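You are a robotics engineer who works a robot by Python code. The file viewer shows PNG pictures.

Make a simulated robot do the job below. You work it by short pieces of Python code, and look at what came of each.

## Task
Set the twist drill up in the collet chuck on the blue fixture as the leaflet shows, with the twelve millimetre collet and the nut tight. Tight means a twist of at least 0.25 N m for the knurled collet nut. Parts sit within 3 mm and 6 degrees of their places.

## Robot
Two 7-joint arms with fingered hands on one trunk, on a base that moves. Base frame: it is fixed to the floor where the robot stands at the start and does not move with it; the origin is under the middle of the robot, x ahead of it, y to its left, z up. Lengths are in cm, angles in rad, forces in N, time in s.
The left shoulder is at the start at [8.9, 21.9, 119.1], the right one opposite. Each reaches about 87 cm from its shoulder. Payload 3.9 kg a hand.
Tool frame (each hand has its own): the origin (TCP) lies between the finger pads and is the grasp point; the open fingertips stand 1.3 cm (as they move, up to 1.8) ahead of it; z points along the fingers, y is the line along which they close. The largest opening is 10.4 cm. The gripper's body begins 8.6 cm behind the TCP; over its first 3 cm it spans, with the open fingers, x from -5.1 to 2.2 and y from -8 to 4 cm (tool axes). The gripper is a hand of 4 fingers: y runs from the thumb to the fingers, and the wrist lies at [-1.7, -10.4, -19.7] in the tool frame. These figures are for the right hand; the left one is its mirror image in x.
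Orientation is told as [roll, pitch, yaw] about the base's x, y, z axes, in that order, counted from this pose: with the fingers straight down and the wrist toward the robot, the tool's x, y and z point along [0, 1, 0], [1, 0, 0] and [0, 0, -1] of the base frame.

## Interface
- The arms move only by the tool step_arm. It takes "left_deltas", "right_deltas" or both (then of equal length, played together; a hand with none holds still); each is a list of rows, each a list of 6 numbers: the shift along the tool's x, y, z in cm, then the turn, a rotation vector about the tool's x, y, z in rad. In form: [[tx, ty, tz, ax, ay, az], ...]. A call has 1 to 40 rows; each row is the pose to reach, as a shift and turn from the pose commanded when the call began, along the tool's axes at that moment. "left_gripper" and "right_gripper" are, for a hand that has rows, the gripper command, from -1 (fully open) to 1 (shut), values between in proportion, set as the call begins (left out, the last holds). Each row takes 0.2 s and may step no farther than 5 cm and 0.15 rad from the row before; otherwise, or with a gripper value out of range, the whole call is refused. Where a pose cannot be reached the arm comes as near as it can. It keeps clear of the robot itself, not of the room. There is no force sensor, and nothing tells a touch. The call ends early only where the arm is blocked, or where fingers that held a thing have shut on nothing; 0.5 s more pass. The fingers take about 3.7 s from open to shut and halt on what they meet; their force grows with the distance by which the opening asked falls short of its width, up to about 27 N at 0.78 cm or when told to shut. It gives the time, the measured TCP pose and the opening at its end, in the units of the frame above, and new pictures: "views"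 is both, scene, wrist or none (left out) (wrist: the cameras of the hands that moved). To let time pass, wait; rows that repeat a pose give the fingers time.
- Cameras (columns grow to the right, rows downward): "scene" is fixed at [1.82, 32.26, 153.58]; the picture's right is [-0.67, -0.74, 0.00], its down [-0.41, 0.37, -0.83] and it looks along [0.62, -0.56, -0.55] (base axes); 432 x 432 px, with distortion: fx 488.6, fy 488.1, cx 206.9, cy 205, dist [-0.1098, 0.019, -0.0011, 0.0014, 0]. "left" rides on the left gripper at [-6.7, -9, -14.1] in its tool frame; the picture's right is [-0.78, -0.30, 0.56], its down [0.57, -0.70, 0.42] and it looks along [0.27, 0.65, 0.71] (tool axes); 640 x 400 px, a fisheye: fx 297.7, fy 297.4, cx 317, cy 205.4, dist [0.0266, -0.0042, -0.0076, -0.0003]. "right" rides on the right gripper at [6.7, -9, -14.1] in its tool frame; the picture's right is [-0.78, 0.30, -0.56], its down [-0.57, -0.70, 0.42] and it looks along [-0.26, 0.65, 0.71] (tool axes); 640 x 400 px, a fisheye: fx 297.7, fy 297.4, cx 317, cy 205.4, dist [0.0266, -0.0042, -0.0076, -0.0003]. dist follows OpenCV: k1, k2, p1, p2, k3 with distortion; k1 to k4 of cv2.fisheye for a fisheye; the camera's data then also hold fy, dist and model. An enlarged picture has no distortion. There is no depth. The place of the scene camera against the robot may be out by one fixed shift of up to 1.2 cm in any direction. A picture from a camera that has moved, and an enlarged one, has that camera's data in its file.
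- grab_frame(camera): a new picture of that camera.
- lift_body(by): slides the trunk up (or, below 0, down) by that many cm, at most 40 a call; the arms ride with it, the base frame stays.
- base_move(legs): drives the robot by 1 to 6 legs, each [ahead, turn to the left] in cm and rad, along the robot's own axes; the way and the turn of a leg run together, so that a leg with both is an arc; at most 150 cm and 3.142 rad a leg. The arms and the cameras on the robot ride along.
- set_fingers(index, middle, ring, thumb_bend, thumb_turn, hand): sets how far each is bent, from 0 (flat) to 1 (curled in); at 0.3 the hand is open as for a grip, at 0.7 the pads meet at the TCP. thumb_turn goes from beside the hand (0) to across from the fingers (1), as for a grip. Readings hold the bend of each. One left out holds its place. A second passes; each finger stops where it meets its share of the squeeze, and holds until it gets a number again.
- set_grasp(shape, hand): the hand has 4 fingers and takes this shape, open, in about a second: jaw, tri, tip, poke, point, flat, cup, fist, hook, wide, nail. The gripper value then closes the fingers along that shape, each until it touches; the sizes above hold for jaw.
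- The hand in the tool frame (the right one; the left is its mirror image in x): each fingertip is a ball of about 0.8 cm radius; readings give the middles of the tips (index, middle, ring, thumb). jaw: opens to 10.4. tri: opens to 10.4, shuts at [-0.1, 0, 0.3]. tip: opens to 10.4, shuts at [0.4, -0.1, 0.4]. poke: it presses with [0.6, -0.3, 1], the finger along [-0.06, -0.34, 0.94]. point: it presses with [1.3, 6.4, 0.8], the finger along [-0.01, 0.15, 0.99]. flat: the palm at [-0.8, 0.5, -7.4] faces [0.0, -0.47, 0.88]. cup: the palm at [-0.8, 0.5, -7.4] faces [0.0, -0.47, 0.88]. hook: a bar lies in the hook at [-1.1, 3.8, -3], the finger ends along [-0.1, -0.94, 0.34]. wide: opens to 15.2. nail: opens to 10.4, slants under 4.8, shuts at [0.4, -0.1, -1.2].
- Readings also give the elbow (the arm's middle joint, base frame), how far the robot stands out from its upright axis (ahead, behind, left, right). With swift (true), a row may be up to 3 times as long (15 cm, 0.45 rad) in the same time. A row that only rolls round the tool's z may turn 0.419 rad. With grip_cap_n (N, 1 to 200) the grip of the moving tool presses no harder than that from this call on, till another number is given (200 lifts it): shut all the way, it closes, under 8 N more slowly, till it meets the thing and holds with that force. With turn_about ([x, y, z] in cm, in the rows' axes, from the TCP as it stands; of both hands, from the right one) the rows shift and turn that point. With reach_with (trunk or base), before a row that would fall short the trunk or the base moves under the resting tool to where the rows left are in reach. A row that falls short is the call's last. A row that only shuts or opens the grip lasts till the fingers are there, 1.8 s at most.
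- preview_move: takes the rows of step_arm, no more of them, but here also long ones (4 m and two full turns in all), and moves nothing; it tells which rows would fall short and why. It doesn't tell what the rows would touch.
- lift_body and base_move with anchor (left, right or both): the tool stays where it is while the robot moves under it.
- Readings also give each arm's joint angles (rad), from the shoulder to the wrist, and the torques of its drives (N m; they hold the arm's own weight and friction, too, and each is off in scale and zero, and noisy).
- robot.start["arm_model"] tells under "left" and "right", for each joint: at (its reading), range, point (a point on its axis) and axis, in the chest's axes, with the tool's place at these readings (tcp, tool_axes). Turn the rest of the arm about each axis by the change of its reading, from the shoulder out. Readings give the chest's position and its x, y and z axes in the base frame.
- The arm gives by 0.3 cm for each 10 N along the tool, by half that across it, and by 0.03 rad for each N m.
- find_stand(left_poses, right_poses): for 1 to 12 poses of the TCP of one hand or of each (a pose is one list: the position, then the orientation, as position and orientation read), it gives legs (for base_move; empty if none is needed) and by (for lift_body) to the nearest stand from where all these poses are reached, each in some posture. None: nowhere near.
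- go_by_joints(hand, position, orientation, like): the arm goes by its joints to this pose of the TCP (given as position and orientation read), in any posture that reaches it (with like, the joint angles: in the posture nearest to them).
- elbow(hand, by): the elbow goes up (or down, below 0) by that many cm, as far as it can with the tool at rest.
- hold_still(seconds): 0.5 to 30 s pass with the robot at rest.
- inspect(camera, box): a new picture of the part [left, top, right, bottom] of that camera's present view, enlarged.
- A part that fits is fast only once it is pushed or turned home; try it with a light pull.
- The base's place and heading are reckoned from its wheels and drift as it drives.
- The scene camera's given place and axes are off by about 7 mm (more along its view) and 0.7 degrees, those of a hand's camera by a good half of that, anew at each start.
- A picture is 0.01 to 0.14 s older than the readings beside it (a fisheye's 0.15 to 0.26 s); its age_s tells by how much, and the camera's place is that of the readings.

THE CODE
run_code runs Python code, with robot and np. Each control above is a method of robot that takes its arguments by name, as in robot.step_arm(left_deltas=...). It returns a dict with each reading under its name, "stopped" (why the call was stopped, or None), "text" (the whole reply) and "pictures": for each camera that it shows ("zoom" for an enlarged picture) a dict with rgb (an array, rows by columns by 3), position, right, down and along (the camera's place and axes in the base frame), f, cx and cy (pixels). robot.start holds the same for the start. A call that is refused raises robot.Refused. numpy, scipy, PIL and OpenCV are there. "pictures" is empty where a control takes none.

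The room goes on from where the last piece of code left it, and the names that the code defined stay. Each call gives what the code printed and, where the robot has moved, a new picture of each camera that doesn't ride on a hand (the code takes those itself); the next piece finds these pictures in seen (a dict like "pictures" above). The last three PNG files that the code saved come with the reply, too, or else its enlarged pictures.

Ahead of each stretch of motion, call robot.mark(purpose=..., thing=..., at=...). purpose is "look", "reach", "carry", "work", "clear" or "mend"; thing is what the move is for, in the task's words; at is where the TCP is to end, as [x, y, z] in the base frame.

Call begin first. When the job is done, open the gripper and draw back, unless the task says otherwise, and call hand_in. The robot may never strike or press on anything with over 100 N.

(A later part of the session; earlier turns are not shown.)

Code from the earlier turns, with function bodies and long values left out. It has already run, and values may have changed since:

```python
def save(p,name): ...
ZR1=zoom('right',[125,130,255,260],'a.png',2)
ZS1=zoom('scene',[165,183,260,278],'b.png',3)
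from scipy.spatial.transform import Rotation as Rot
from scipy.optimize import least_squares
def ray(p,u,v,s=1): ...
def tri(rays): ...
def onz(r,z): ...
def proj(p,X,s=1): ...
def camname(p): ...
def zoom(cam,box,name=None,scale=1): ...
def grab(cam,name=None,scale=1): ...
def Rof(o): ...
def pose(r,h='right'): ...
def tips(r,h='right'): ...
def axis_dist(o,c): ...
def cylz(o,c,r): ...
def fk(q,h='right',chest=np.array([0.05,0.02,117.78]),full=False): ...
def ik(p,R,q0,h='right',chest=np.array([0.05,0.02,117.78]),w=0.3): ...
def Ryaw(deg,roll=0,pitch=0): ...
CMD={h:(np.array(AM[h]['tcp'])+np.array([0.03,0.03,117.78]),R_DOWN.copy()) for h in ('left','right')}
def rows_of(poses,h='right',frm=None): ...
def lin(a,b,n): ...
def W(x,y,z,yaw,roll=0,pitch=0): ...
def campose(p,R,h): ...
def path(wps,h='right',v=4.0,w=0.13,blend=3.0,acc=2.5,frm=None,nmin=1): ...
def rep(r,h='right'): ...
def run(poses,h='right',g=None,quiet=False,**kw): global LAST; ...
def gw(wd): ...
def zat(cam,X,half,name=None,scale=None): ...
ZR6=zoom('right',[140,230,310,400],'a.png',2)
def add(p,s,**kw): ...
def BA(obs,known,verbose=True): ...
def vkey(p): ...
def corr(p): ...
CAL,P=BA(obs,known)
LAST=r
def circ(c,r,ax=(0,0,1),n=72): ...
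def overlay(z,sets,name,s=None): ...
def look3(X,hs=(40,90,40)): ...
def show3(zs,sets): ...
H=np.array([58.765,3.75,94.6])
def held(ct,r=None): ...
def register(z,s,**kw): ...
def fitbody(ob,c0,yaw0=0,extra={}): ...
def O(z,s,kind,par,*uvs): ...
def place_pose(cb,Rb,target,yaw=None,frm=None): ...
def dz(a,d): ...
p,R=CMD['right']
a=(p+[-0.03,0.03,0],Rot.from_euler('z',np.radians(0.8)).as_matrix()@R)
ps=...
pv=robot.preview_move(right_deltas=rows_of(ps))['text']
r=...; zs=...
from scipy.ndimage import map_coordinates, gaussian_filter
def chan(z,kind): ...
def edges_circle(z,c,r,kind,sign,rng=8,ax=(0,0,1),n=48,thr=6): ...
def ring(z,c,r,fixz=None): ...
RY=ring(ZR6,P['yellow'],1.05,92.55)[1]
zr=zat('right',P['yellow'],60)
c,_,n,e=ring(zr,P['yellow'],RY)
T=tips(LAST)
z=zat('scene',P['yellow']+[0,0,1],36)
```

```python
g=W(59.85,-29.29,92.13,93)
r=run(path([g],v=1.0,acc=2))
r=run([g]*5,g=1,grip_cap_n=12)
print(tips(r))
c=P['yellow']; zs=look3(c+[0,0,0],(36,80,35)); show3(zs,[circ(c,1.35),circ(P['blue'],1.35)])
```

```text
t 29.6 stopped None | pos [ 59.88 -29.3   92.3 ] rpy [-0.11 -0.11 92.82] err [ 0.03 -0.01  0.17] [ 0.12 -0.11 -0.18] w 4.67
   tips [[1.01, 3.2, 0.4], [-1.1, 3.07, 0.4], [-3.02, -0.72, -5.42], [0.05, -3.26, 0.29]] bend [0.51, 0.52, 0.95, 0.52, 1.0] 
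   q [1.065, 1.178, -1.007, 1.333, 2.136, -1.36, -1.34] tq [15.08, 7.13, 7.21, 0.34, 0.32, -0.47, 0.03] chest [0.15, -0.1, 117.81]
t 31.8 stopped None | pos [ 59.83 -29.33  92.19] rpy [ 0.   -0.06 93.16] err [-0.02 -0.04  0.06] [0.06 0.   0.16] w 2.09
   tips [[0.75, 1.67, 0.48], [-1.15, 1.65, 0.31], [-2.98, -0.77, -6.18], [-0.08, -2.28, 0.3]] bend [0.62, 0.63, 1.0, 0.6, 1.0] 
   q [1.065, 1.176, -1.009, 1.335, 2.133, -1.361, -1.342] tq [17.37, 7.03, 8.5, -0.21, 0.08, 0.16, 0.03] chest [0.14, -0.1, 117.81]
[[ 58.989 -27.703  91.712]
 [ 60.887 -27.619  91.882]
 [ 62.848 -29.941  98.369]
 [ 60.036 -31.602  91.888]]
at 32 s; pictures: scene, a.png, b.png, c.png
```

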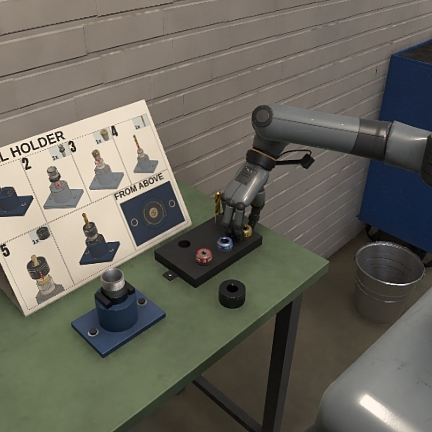

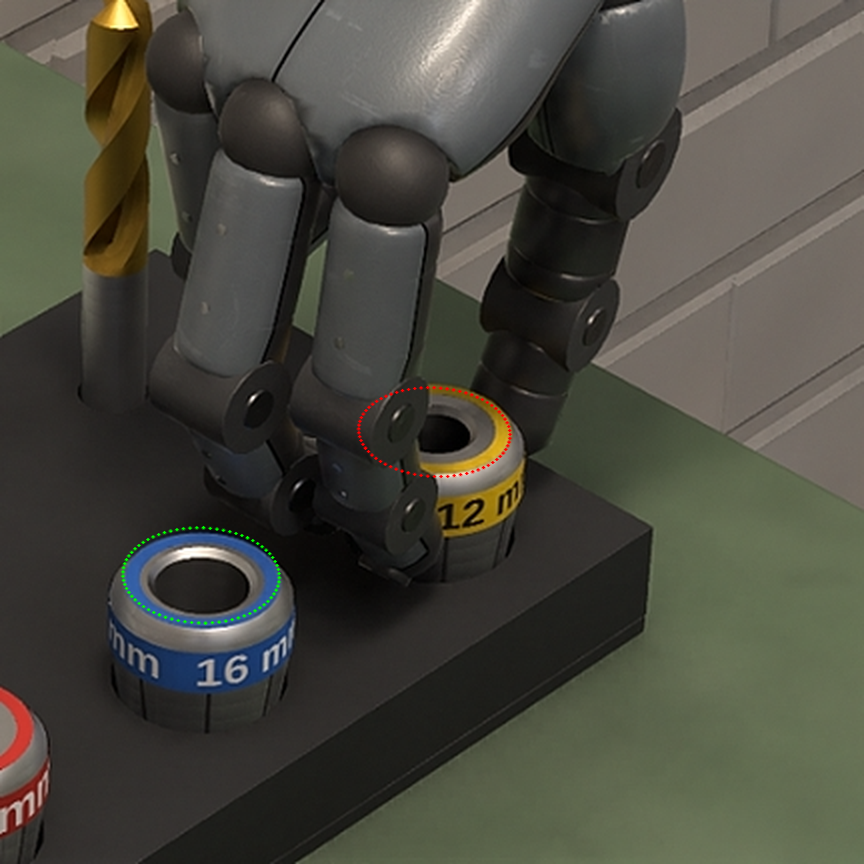

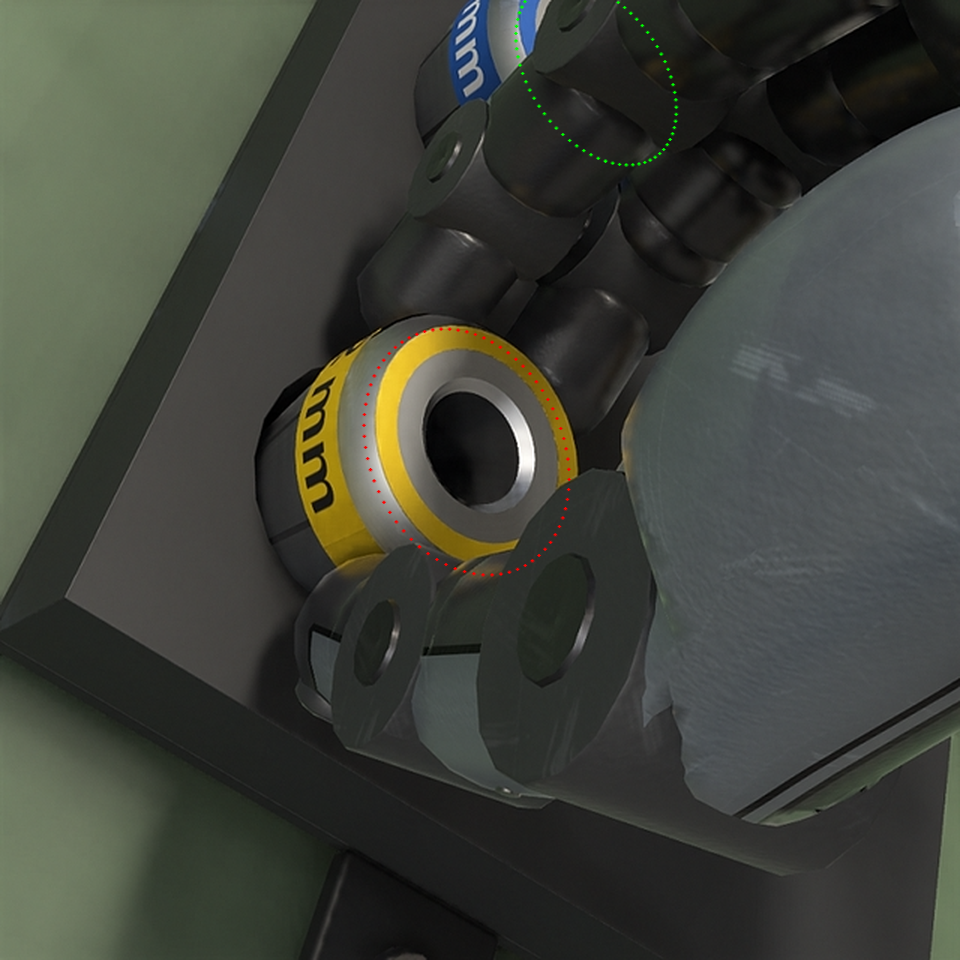

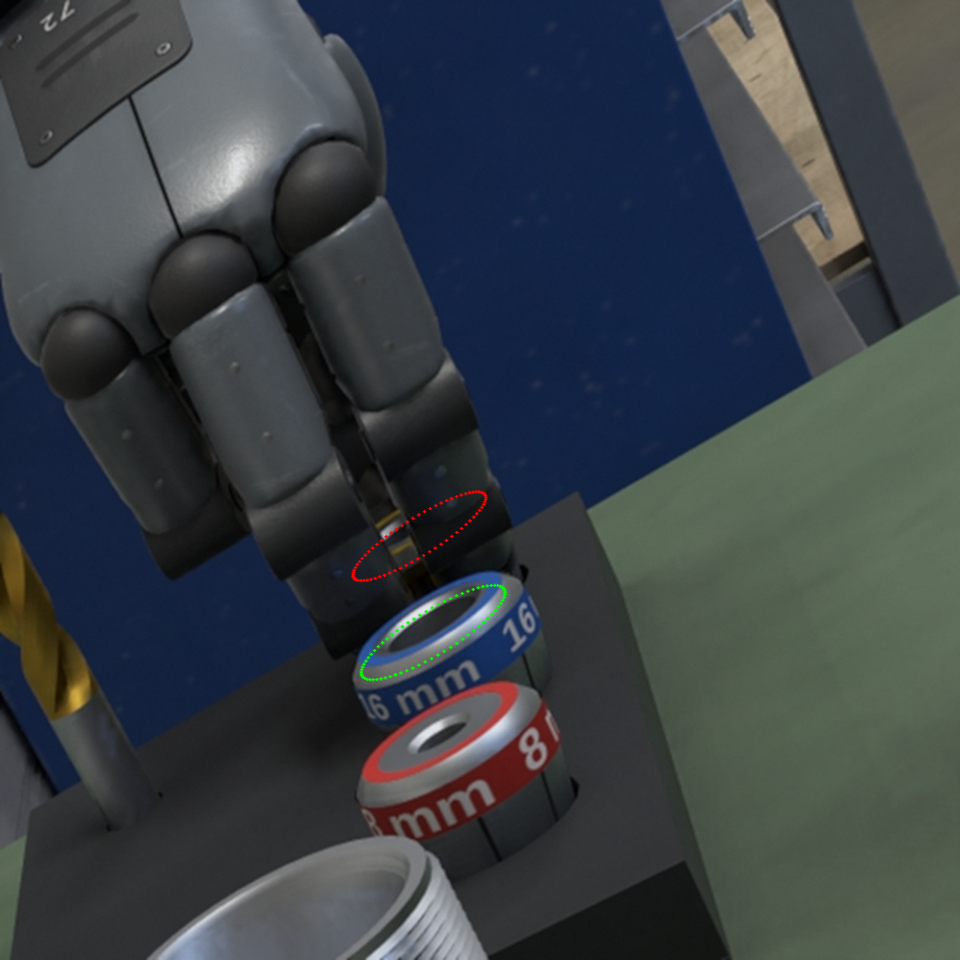

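```python
robot.mark(purpose='carry',thing='twelve millimetre collet',at=[58.8,3.7,100.2])
ctool=np.array([-0.22,0.0,-0.42]); Rp=Ryaw(50); pp=np.array([H[0]+0.1,H[1]-0.05,103.9])-Rp@ctool
ps=path([W(59.85,-29.29,100,93),(pp+[0,-4,1.6],Ryaw(54)),(pp+[0,0,1.3],Rp),(pp,Rp)],v=3.2,w=0.11,blend=2.2,acc=4)
print(len(ps),[p[0].round(1).tolist() for p in ps]); print(robot.preview_move(right_deltas=rows_of(ps))['text'])
r=run(ps)
c=held(ctool); print(c)
zs=(zat('scene',[58.8,3.8,100],36,'a.png',3),zat('right',[58.8,3.8,100],80,'b.png',2),zat('left',[58.8,3.8,100],50,'c.png',2))
```

```text
17 [[59.9, -29.3, 92.5], [59.9, -29.3, 93.7], [59.9, -29.3, 95.7], [59.8, -29.2, 98.5], [59.8, -27.0, 100.4], [59.6, -23.8, 100.9], [59.5, -20.7, 101.5], [59.4, -17.6, 102.0], [59.3, -14.4, 102.6], [59.1, -11.3, 103.1], [59.0, -8.2, 103.7], [58.9, -5.0, 104.2], [58.8, -1.9, 104.8], [58.7, 0.9, 105.0], [58.7, 2.8, 104.7], [58.7, 3.7, 103.8], [58.7, 3.8, 103.5]]
every row is in reach
right fingertips at the last pose, as now bent (base frame): [[59.2, 5.7, 103.1], [60.6, 4.4, 103.1], [60.5, 1.4, 109.7], [57.3, 2.0, 103.2]]
t 35.7 stopped None | pos [ 58.64   3.71 103.47] rpy [ 0.06  0.11 50.19] err [-0.056 -0.131 -0.01 ] [-0.05  0.12  0.19] w 2.11
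   tips [[0.75, 1.67, 0.48], [-1.15, 1.65, 0.31], [-2.94, -0.45, -6.4], [-0.08, -2.28, 0.3]] bend [0.62, 0.63, 1.0, 0.6, 1.0] 
   q [1.489, 0.894, -1.279, 1.862, 1.381, -0.953, 0.489] tq [17.69, 3.53, 10.43, -1.84, -1.25, 0.9, 0.07] chest [0.02, -0.01, 117.57]
[ 58.81   3.57 103.89]
at 36 s; pictures: scene, a.png, b.png, c.png
```

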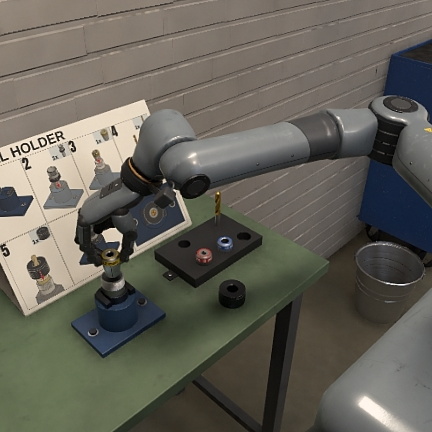

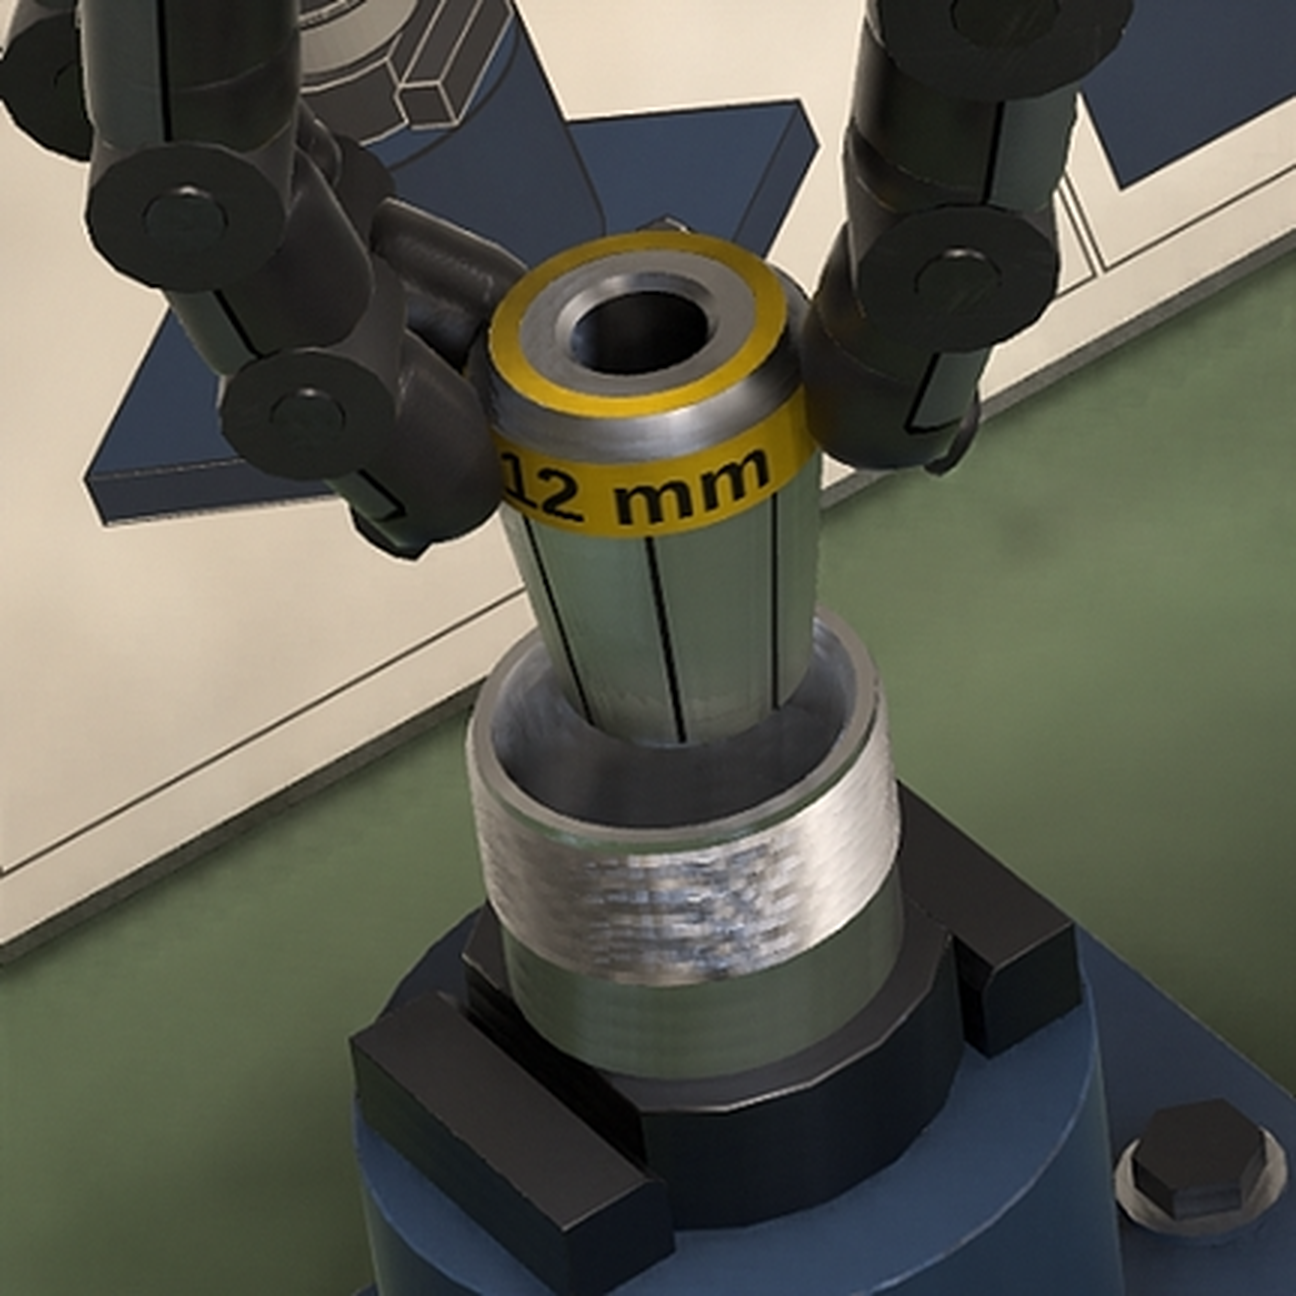

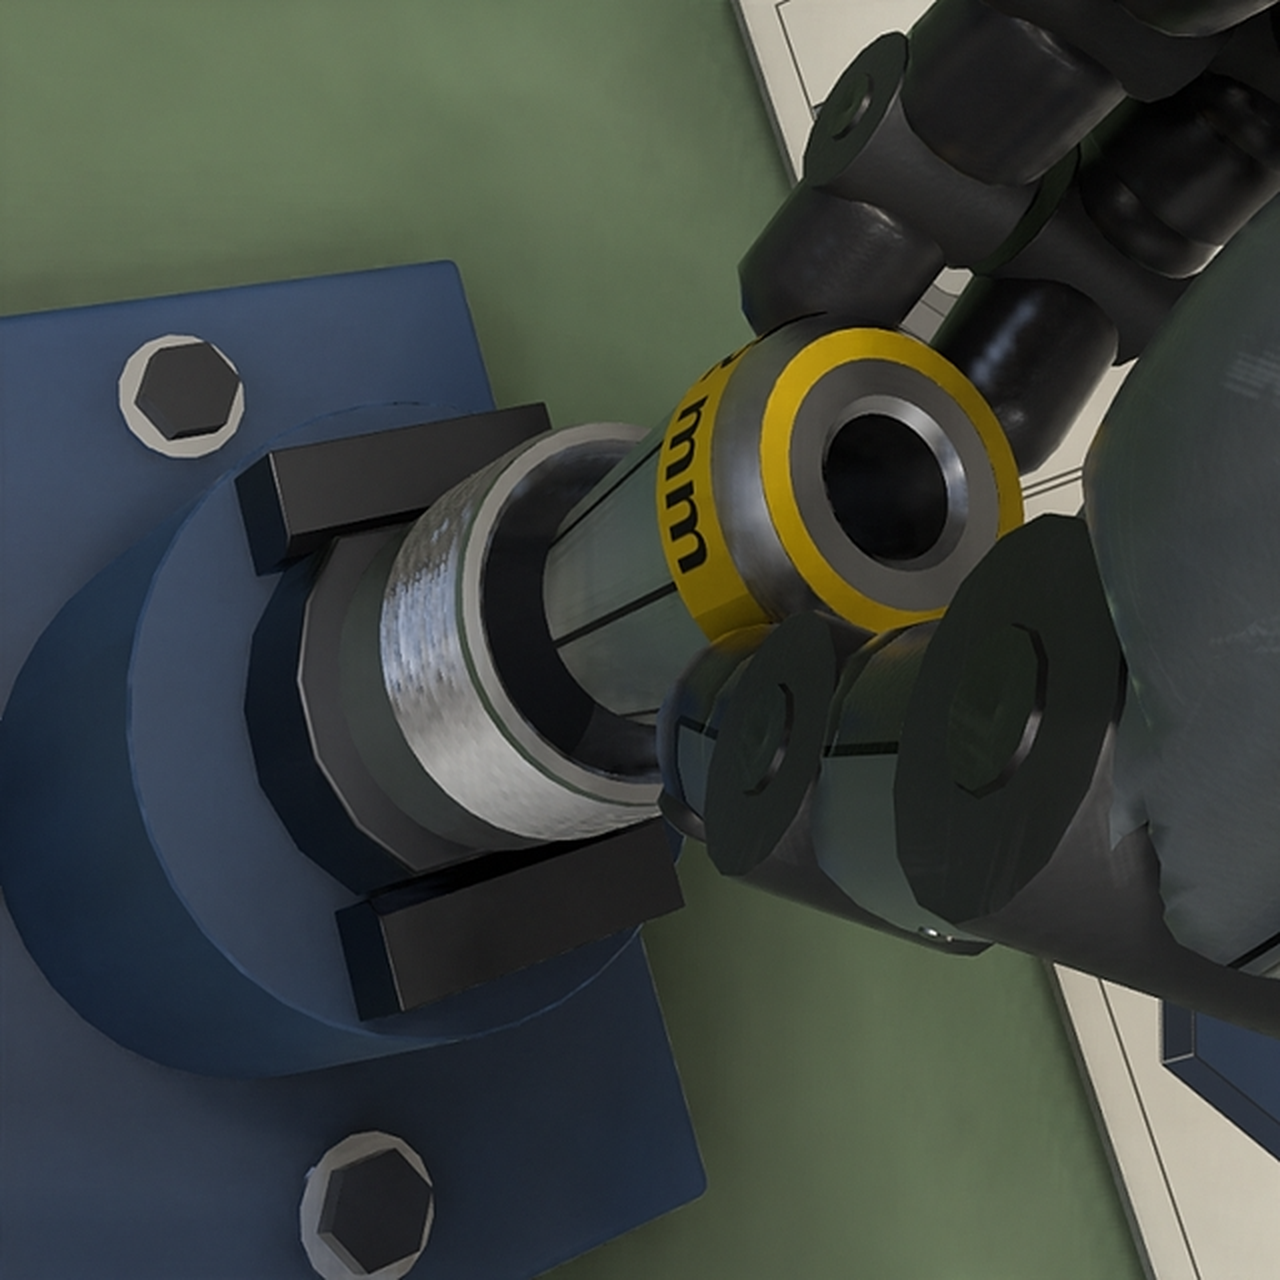

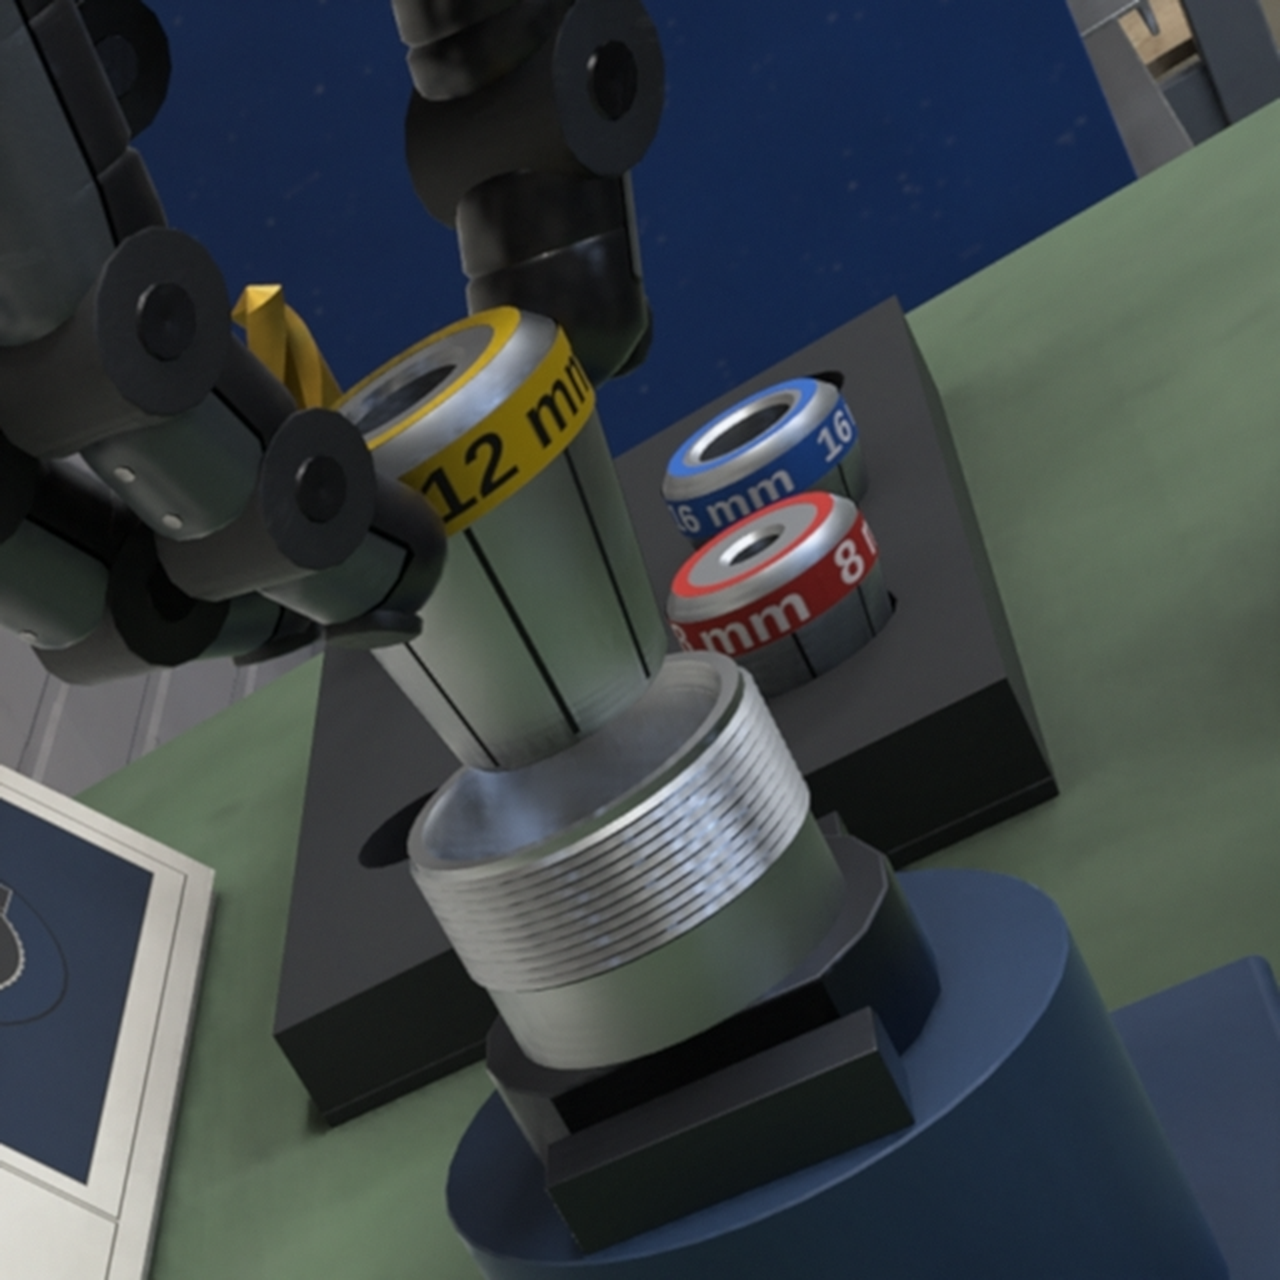

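```python
S,Rr,L=zs
register(Rr,2,boltR=(380,1205),boltL=(189,388),lugR_out_near=(402,1012),lugR_out_far=(684,905),lugL_out_near=(270,451),lugL_out_far=(545,403))
register(L,2,lugL_out_near=(877,1046),lugL_out_far=(548,1184),lugR_out_near=(834,812),trayNL=(1006,677),trayFL=(273,1035),trayNR=(894,295),red=(752,544))
print('chuck')
ob=O(S,3,'circ',(0,'rt'),(469,732),(650,841),(880,680))+O(Rr,2,'circ',(0,'rt'),(605,421),(461,580),(640,802),(520,727))+O(L,2,'circ',(0,'rt'),(408,848),(700,651))
ob+=O(S,3,'sil','r',(474,810),(895,790))+O(L,2,'sil','r',(440,930),(782,738))+O(S,3,'sil','rn',(505,960),(902,890))+O(L,2,'sil','rn',(507,1025),(828,848))
ob+=O(S,3,'pt',(1.5,1.8,-3.02),(463,956))+O(S,3,'pt',(-1.5,1.8,-3.02),(637,1108))+O(L,2,'pt',(1.5,1.8,-3.02),(553,1098))+O(L,2,'pt',(-1.5,1.8,-3.02),(821,977))+O(Rr,2,'pt',(-1.5,1.8,-3.02),(335,539))
cc,Rc=fitbody(ob,np.r_[H[:2],99.12],0.05,{'rt':(1.9,.03),'r':(2,.03),'rn':(1.9,.03)})
print('collet')
ob=[]
for zz in (S,Rr):
    c1=ring(zz,held(ctool),RY)[0] if zz is Rr else ring(zz,onz(ray(corr(S),637,323,3),103.9),RY,103.9)[0]
    ob+=O(zz,1,'circ',(0,RY),*edges_circle(zz,c1,RY,'y',1,3,n=16))
ob+=O(S,3,'circ',('zb','rb'),(680,745),(588,722),(775,712))+O(Rr,2,'circ',('zb','rb'),(543,590),(556,646),(617,717))+O(L,2,'circ',('zb','rb'),(497,769),(579,735),(648,680),(666,645))
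ob+=O(S,3,'circ',('z1','r1'),(640,537),(775,492),(525,516))+O(Rr,2,'circ',('z1','r1'),(657,490),(675,582))+O(L,2,'circ',('z1','r1'),(467,528),(566,448))+O(L,2,'circ',(0,1.33),(505,306),(440,408),(400,353))
cb,Rb=fitbody(ob,held(ctool),0,{'zb':(-4,.1),'rb':(1.25,.1),'z1':(-1.15,.1),'r1':(1.65,.03)})
print('bottom',cb+Rb@[0,0,-4])
```

```text
reg ('right', 47.68, 1.18, 117.57) [-0.15  -0.127 -0.279] [-3.194  0.883 -2.177] res [ 0.9  2.9  1.6 -2.6 -0.2 -1.5  0.3 -0.1 -1.2  0.9 -1.2  0. ]
reg ('left', 51.24, 36.79, 113.08) [ 0.073  0.164 -0.076] [-2.278  1.092  0.348] res [ 0.   0.6 -0.7  1.5  1.5 -1.4 -1.  -0.8  0.4 -0.7  0.   0.7 -0.2  0.1]
chuck
c [58.821  3.768 99.13 ] [0.016 0.011 0.015] tilt x,y,yaw deg [-0.231  0.586  2.488] [0.281 0.392 0.378] {'rt': 1.894, 'r': 1.98, 'rn': 1.902} 
res [-0.2 -1.6  5.6  1.8  2.3 -0.2 -5.1 -1.3 -0.3 -1.8 -0.2  0.9  0.1  0.2  0.9 -0.1 -1.2 -0.6 -1.4  0.1 -1.  -4.2  1.2  1.7  0.5 -0.3  1.1  0.3 -0.3 -0.2  1.7
  0.2 -0.2 -0.7  0.1]
collet
c [ 58.551   3.701 103.964] [0.013 0.007 0.013] tilt x,y,yaw deg [-0.669 -0.34  -0.003] [ 0.248  0.278 57.296] {'zb': -4.172, 'rb': 1.153, 'z1': -1.265, 'r1': 1.57} 
res [ 0.  -0.1 -0.4 -0.9 -1.2 -1.6 -1.3 -0.9 -0.3  0.4  1.   1.1  0.6  0.6  0.3  0.6 -0.9 -0.2  0.2  0.7  1.3  1.1  0.7  0.3 -0.  -0.3 -0.5 -1.  -1.3 -1.2 -0.8
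 -0.7  0.   1.  -1.  -0.1  0.9  0.3 -0.   0.5 -2.  -0.2 -0.8  0.7 -0.2  0.8  0.8 -2.3  5.6 -3.4 -1.7 -1.  -1.1 -2.7]
bottom [58.574  3.654 99.964]
at 36 s; pictures: none, as the robot has not moved
```

```python
C=np.array([58.80,3.765,99.13])
a=place_pose(cb,Rb,[C[0],C[1],103.2])
r=run(lin(CMD['right'],a,2)+[dz(a,d) for d in (-0.6,-1.2,-1.75,-2.2,-2.5,-2.65,-2.65)])
c=np.r_[C[:2],100.55]; zs=look3(c-[0,0,0.5],(30,70,45)); show3(zs,[circ(c,1.33),circ(C,1.9)])
print(ring(zs[0],c,RY,100.55))
```

```text
t 37.5 stopped None | pos [ 58.98   3.93 100.53] rpy [ 0.52 -0.63 50.25] err [0.037 0.019 0.463] [ 0.15 -0.35  0.25] w 2.19
   tips [[0.75, 1.67, 0.48], [-1.15, 1.65, 0.31], [-2.95, -0.5, -6.39], [-0.06, -2.28, 0.29]] bend [0.62, 0.64, 1.0, 0.6, 1.0] 
   q [1.433, 0.873, -1.306, 1.852, 1.311, -0.899, 0.501] tq [15.92, 2.69, 8.63, -0.47, -0.82, 0.62, 0.09] chest [-0.02, -0.12, 117.57]
(array([ 59.183,   3.705, 100.55 ]), np.float64(1.0850491479247697), 48, np.float64(0.1204592744990296))
at 38 s; pictures: scene, a.png, b.png, c.png
```

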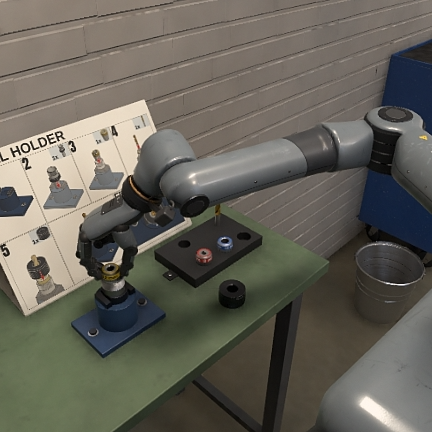

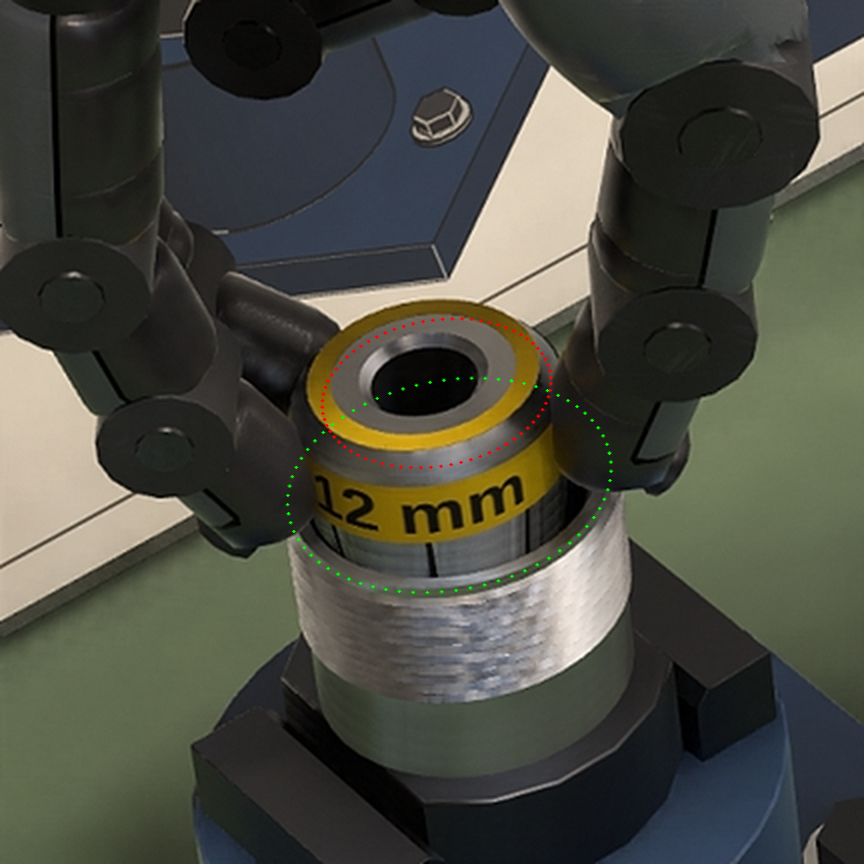

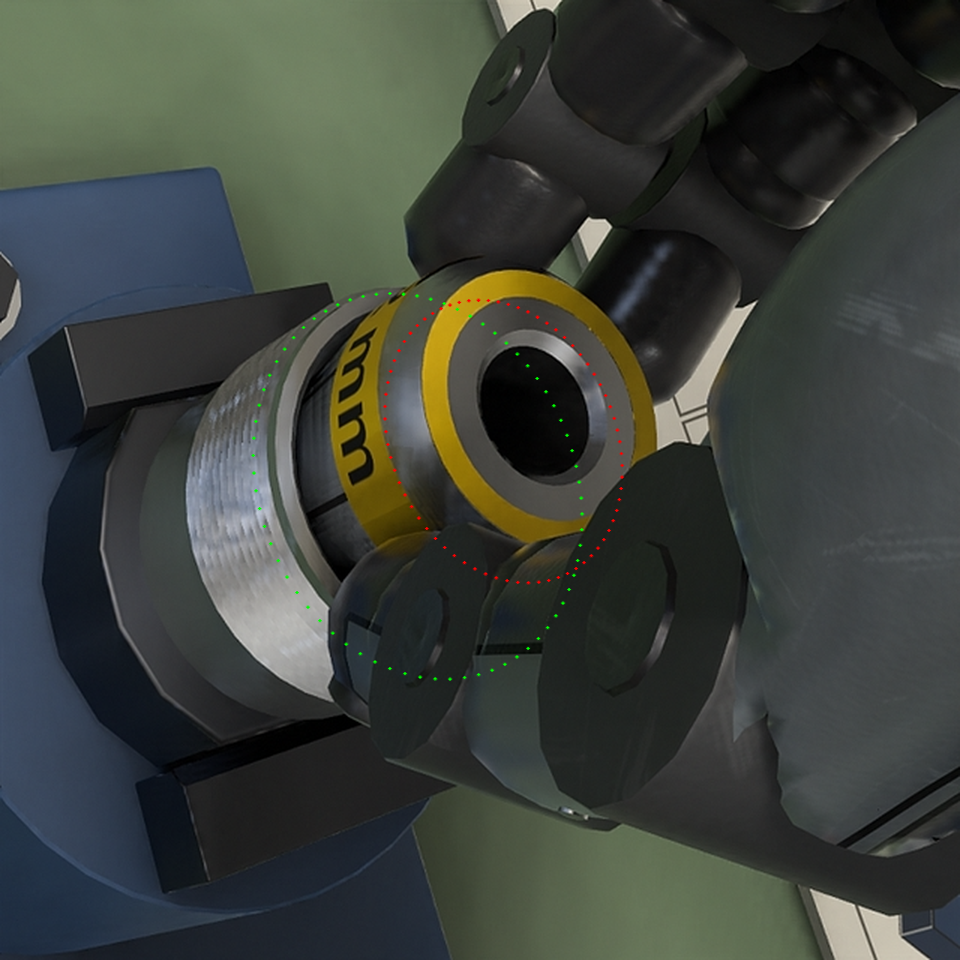

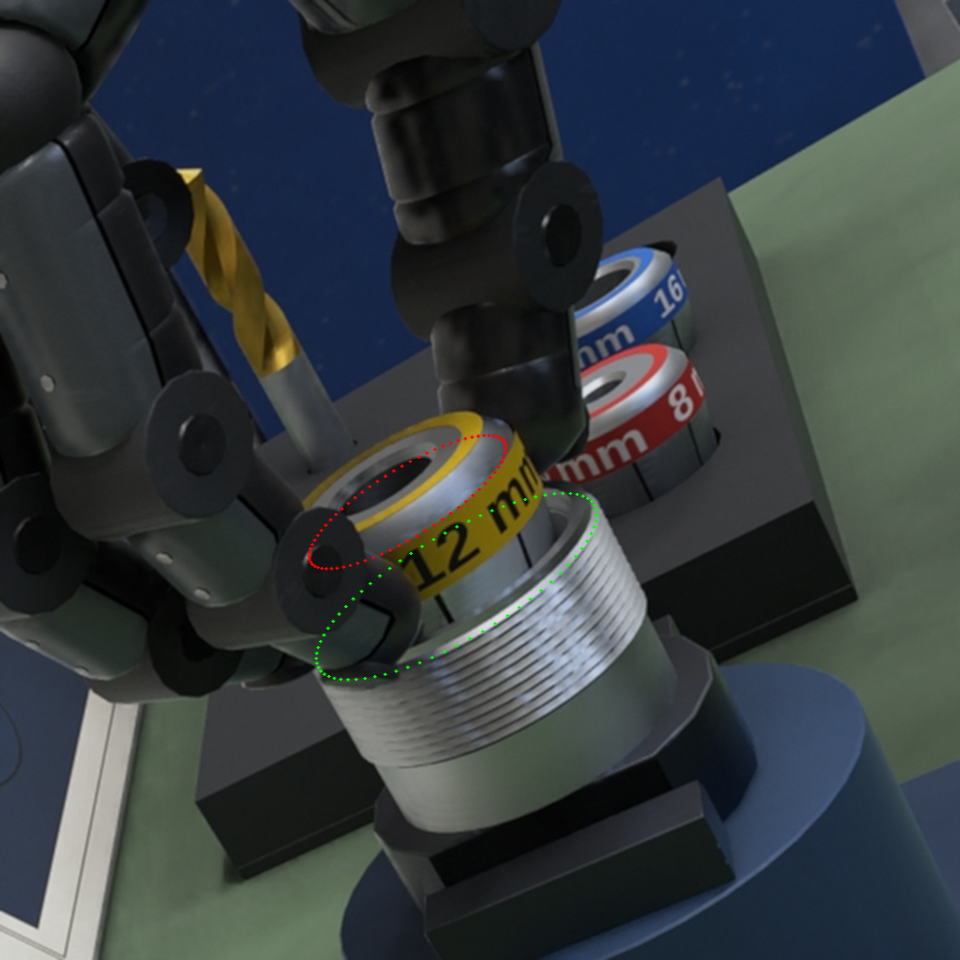

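```python
robot.mark(purpose='clear',thing='twelve millimetre collet',at=[58.9,3.85,100.5])
p,R=CMD['right']; a=(p+[-0.04,-0.06,0.35],R)
r=run([a]*3,g=gw(3.9))
c=np.r_[C[:2],100.3]; zs=look3(c-[0,0,0.5],(30,70,45)); show3(zs,[circ(c,1.33),circ(C,1.9)])
print(ring(zs[0],c,RY,100.3))
```

```text
t 38.6 stopped None | pos [ 58.74   3.76 100.45] rpy [ 0.34 -0.4  50.13] err [-0.163 -0.091  0.033] [-0.14 -0.33  0.13] w 3.63
   tips [[0.89, 2.78, 0.4], [-1.15, 2.65, 0.36], [-3.0, -0.52, -6.03], [-0.02, -3.03, 0.31]] bend [0.55, 0.56, 0.99, 0.57, 1.0] 
   q [1.435, 0.876, -1.302, 1.855, 1.318, -0.904, 0.497] tq [17.63, 3.29, 9.37, -1.46, -1.03, 0.61, 0.06] chest [0.14, -0.02, 117.57]
(array([ 58.866,   3.685, 100.3  ]), np.float64(1.0793324481262117), 48, np.float64(0.2731137117067073))
at 39 s; pictures: scene, a.png, b.png, c.png
```

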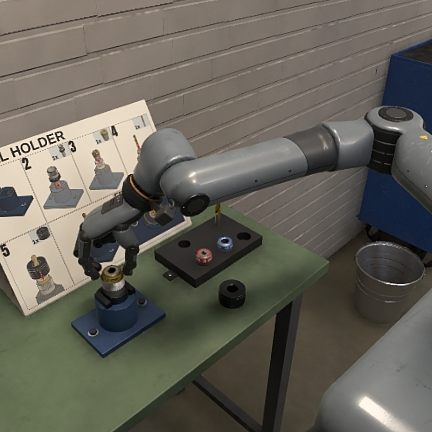

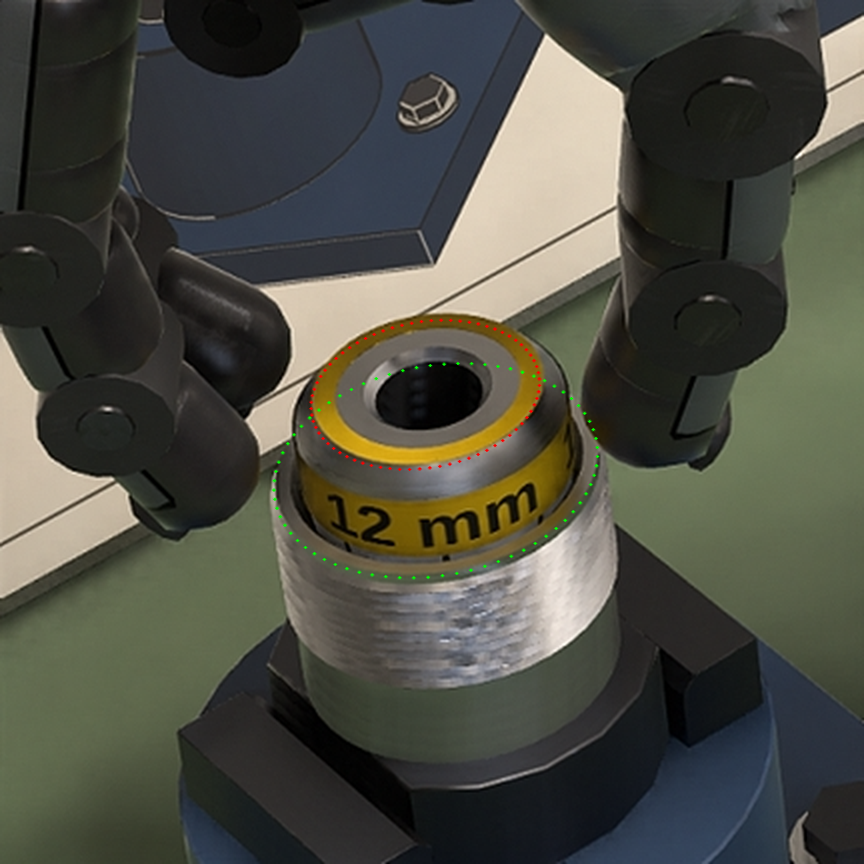

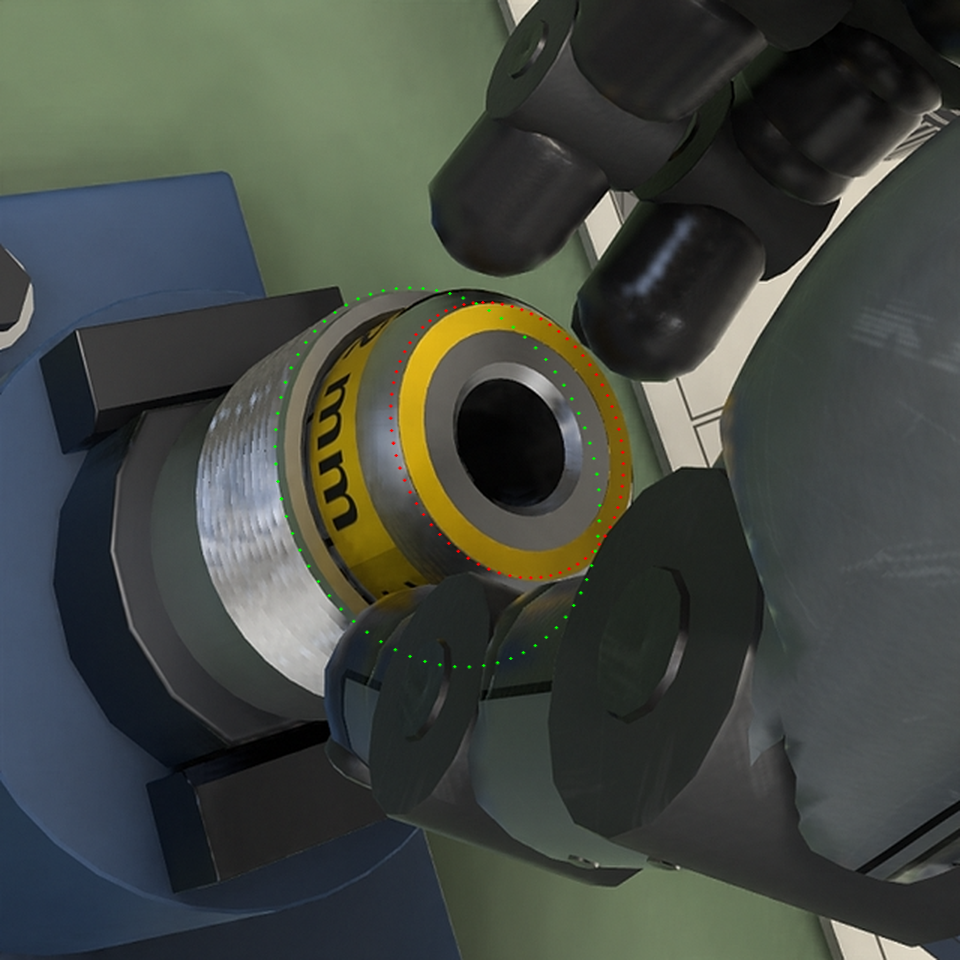

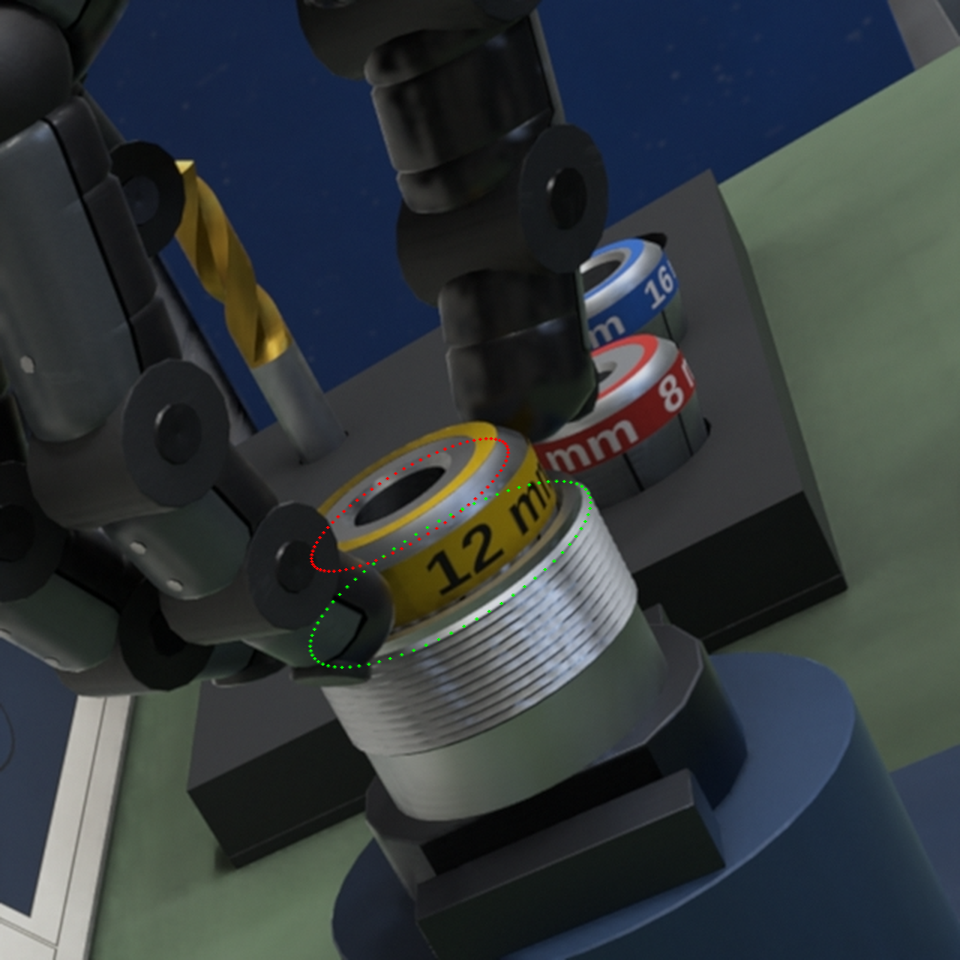

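```python
D=np.array([66.92,-27.90,99.06]); Rp=Ryaw(62); dt=np.array([-0.2,0.1,0]); pp=np.array([D[0],D[1],96.2])-Rp@dt
robot.mark(purpose='reach',thing='twist drill',at=pp.tolist())
p,R=CMD['right']
ps=path([(p+[0,0,4.2],Ryaw(50)),(pp+[0,0,8],Rp),(pp,Rp)],v=3.6,w=0.12,blend=2.5,acc=3.5)
print(len(ps),[p[0].round(1).tolist() for p in ps]); pv=robot.preview_move(right_deltas=rows_of(ps))['text']; print(pv)
r=run(ps)
zs=look3(D-[0,0,3.5],(36,80,35)); T=tips(r)
for zz,n in zip(zs,'abc'): overlay(zz,[circ(D-[0,0,0.35],0.6,n=24),circ(D-[0,0,5.65],0.6,n=24),circ(D-[0,0,8.73],0.6,n=24)],n+'.png')
```

```text
16 [[58.9, 3.9, 100.9], [58.9, 3.8, 102.4], [59.2, 2.7, 104.4], [60.0, -0.6, 104.6], [60.8, -3.9, 104.5], [61.6, -7.2, 104.5], [62.4, -10.5, 104.4], [63.3, -13.9, 104.4], [64.1, -17.2, 104.3], [64.9, -20.5, 104.3], [65.7, -23.9, 104.3], [66.5, -27.1, 103.8], [66.7, -27.9, 100.6], [66.7, -27.9, 98.2], [66.7, -27.9, 96.7], [66.7, -27.9, 96.2]]
every row is in reach
right fingertips at the last pose, as now bent (base frame): [[67.2, -25.1, 95.8], [68.9, -26.1, 95.8], [69.1, -29.7, 102.2], [65.3, -30.5, 95.9]]
t 42.1 stopped None | pos [ 66.78 -28.06  96.22] rpy [-0.11 -0.17 61.82] err [ 0.084 -0.166  0.02 ] [ 0.1  -0.18 -0.18] w 3.85
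   tips [[0.89, 2.78, 0.4], [-1.07, 2.68, 0.38], [-2.98, -0.65, -5.43], [-0.04, -2.91, 0.29]] bend [0.55, 0.55, 0.95, 0.55, 1.0] 
   q [1.159, 1.164, -1.052, 1.332, 1.988, -1.089, -0.791] tq [18.17, 6.85, 9.06, -0.19, -0.3, 0.52, 0.09] chest [-0.03, -0.02, 117.8]
at 42 s; pictures: scene, a.png, b.png, c.png
```

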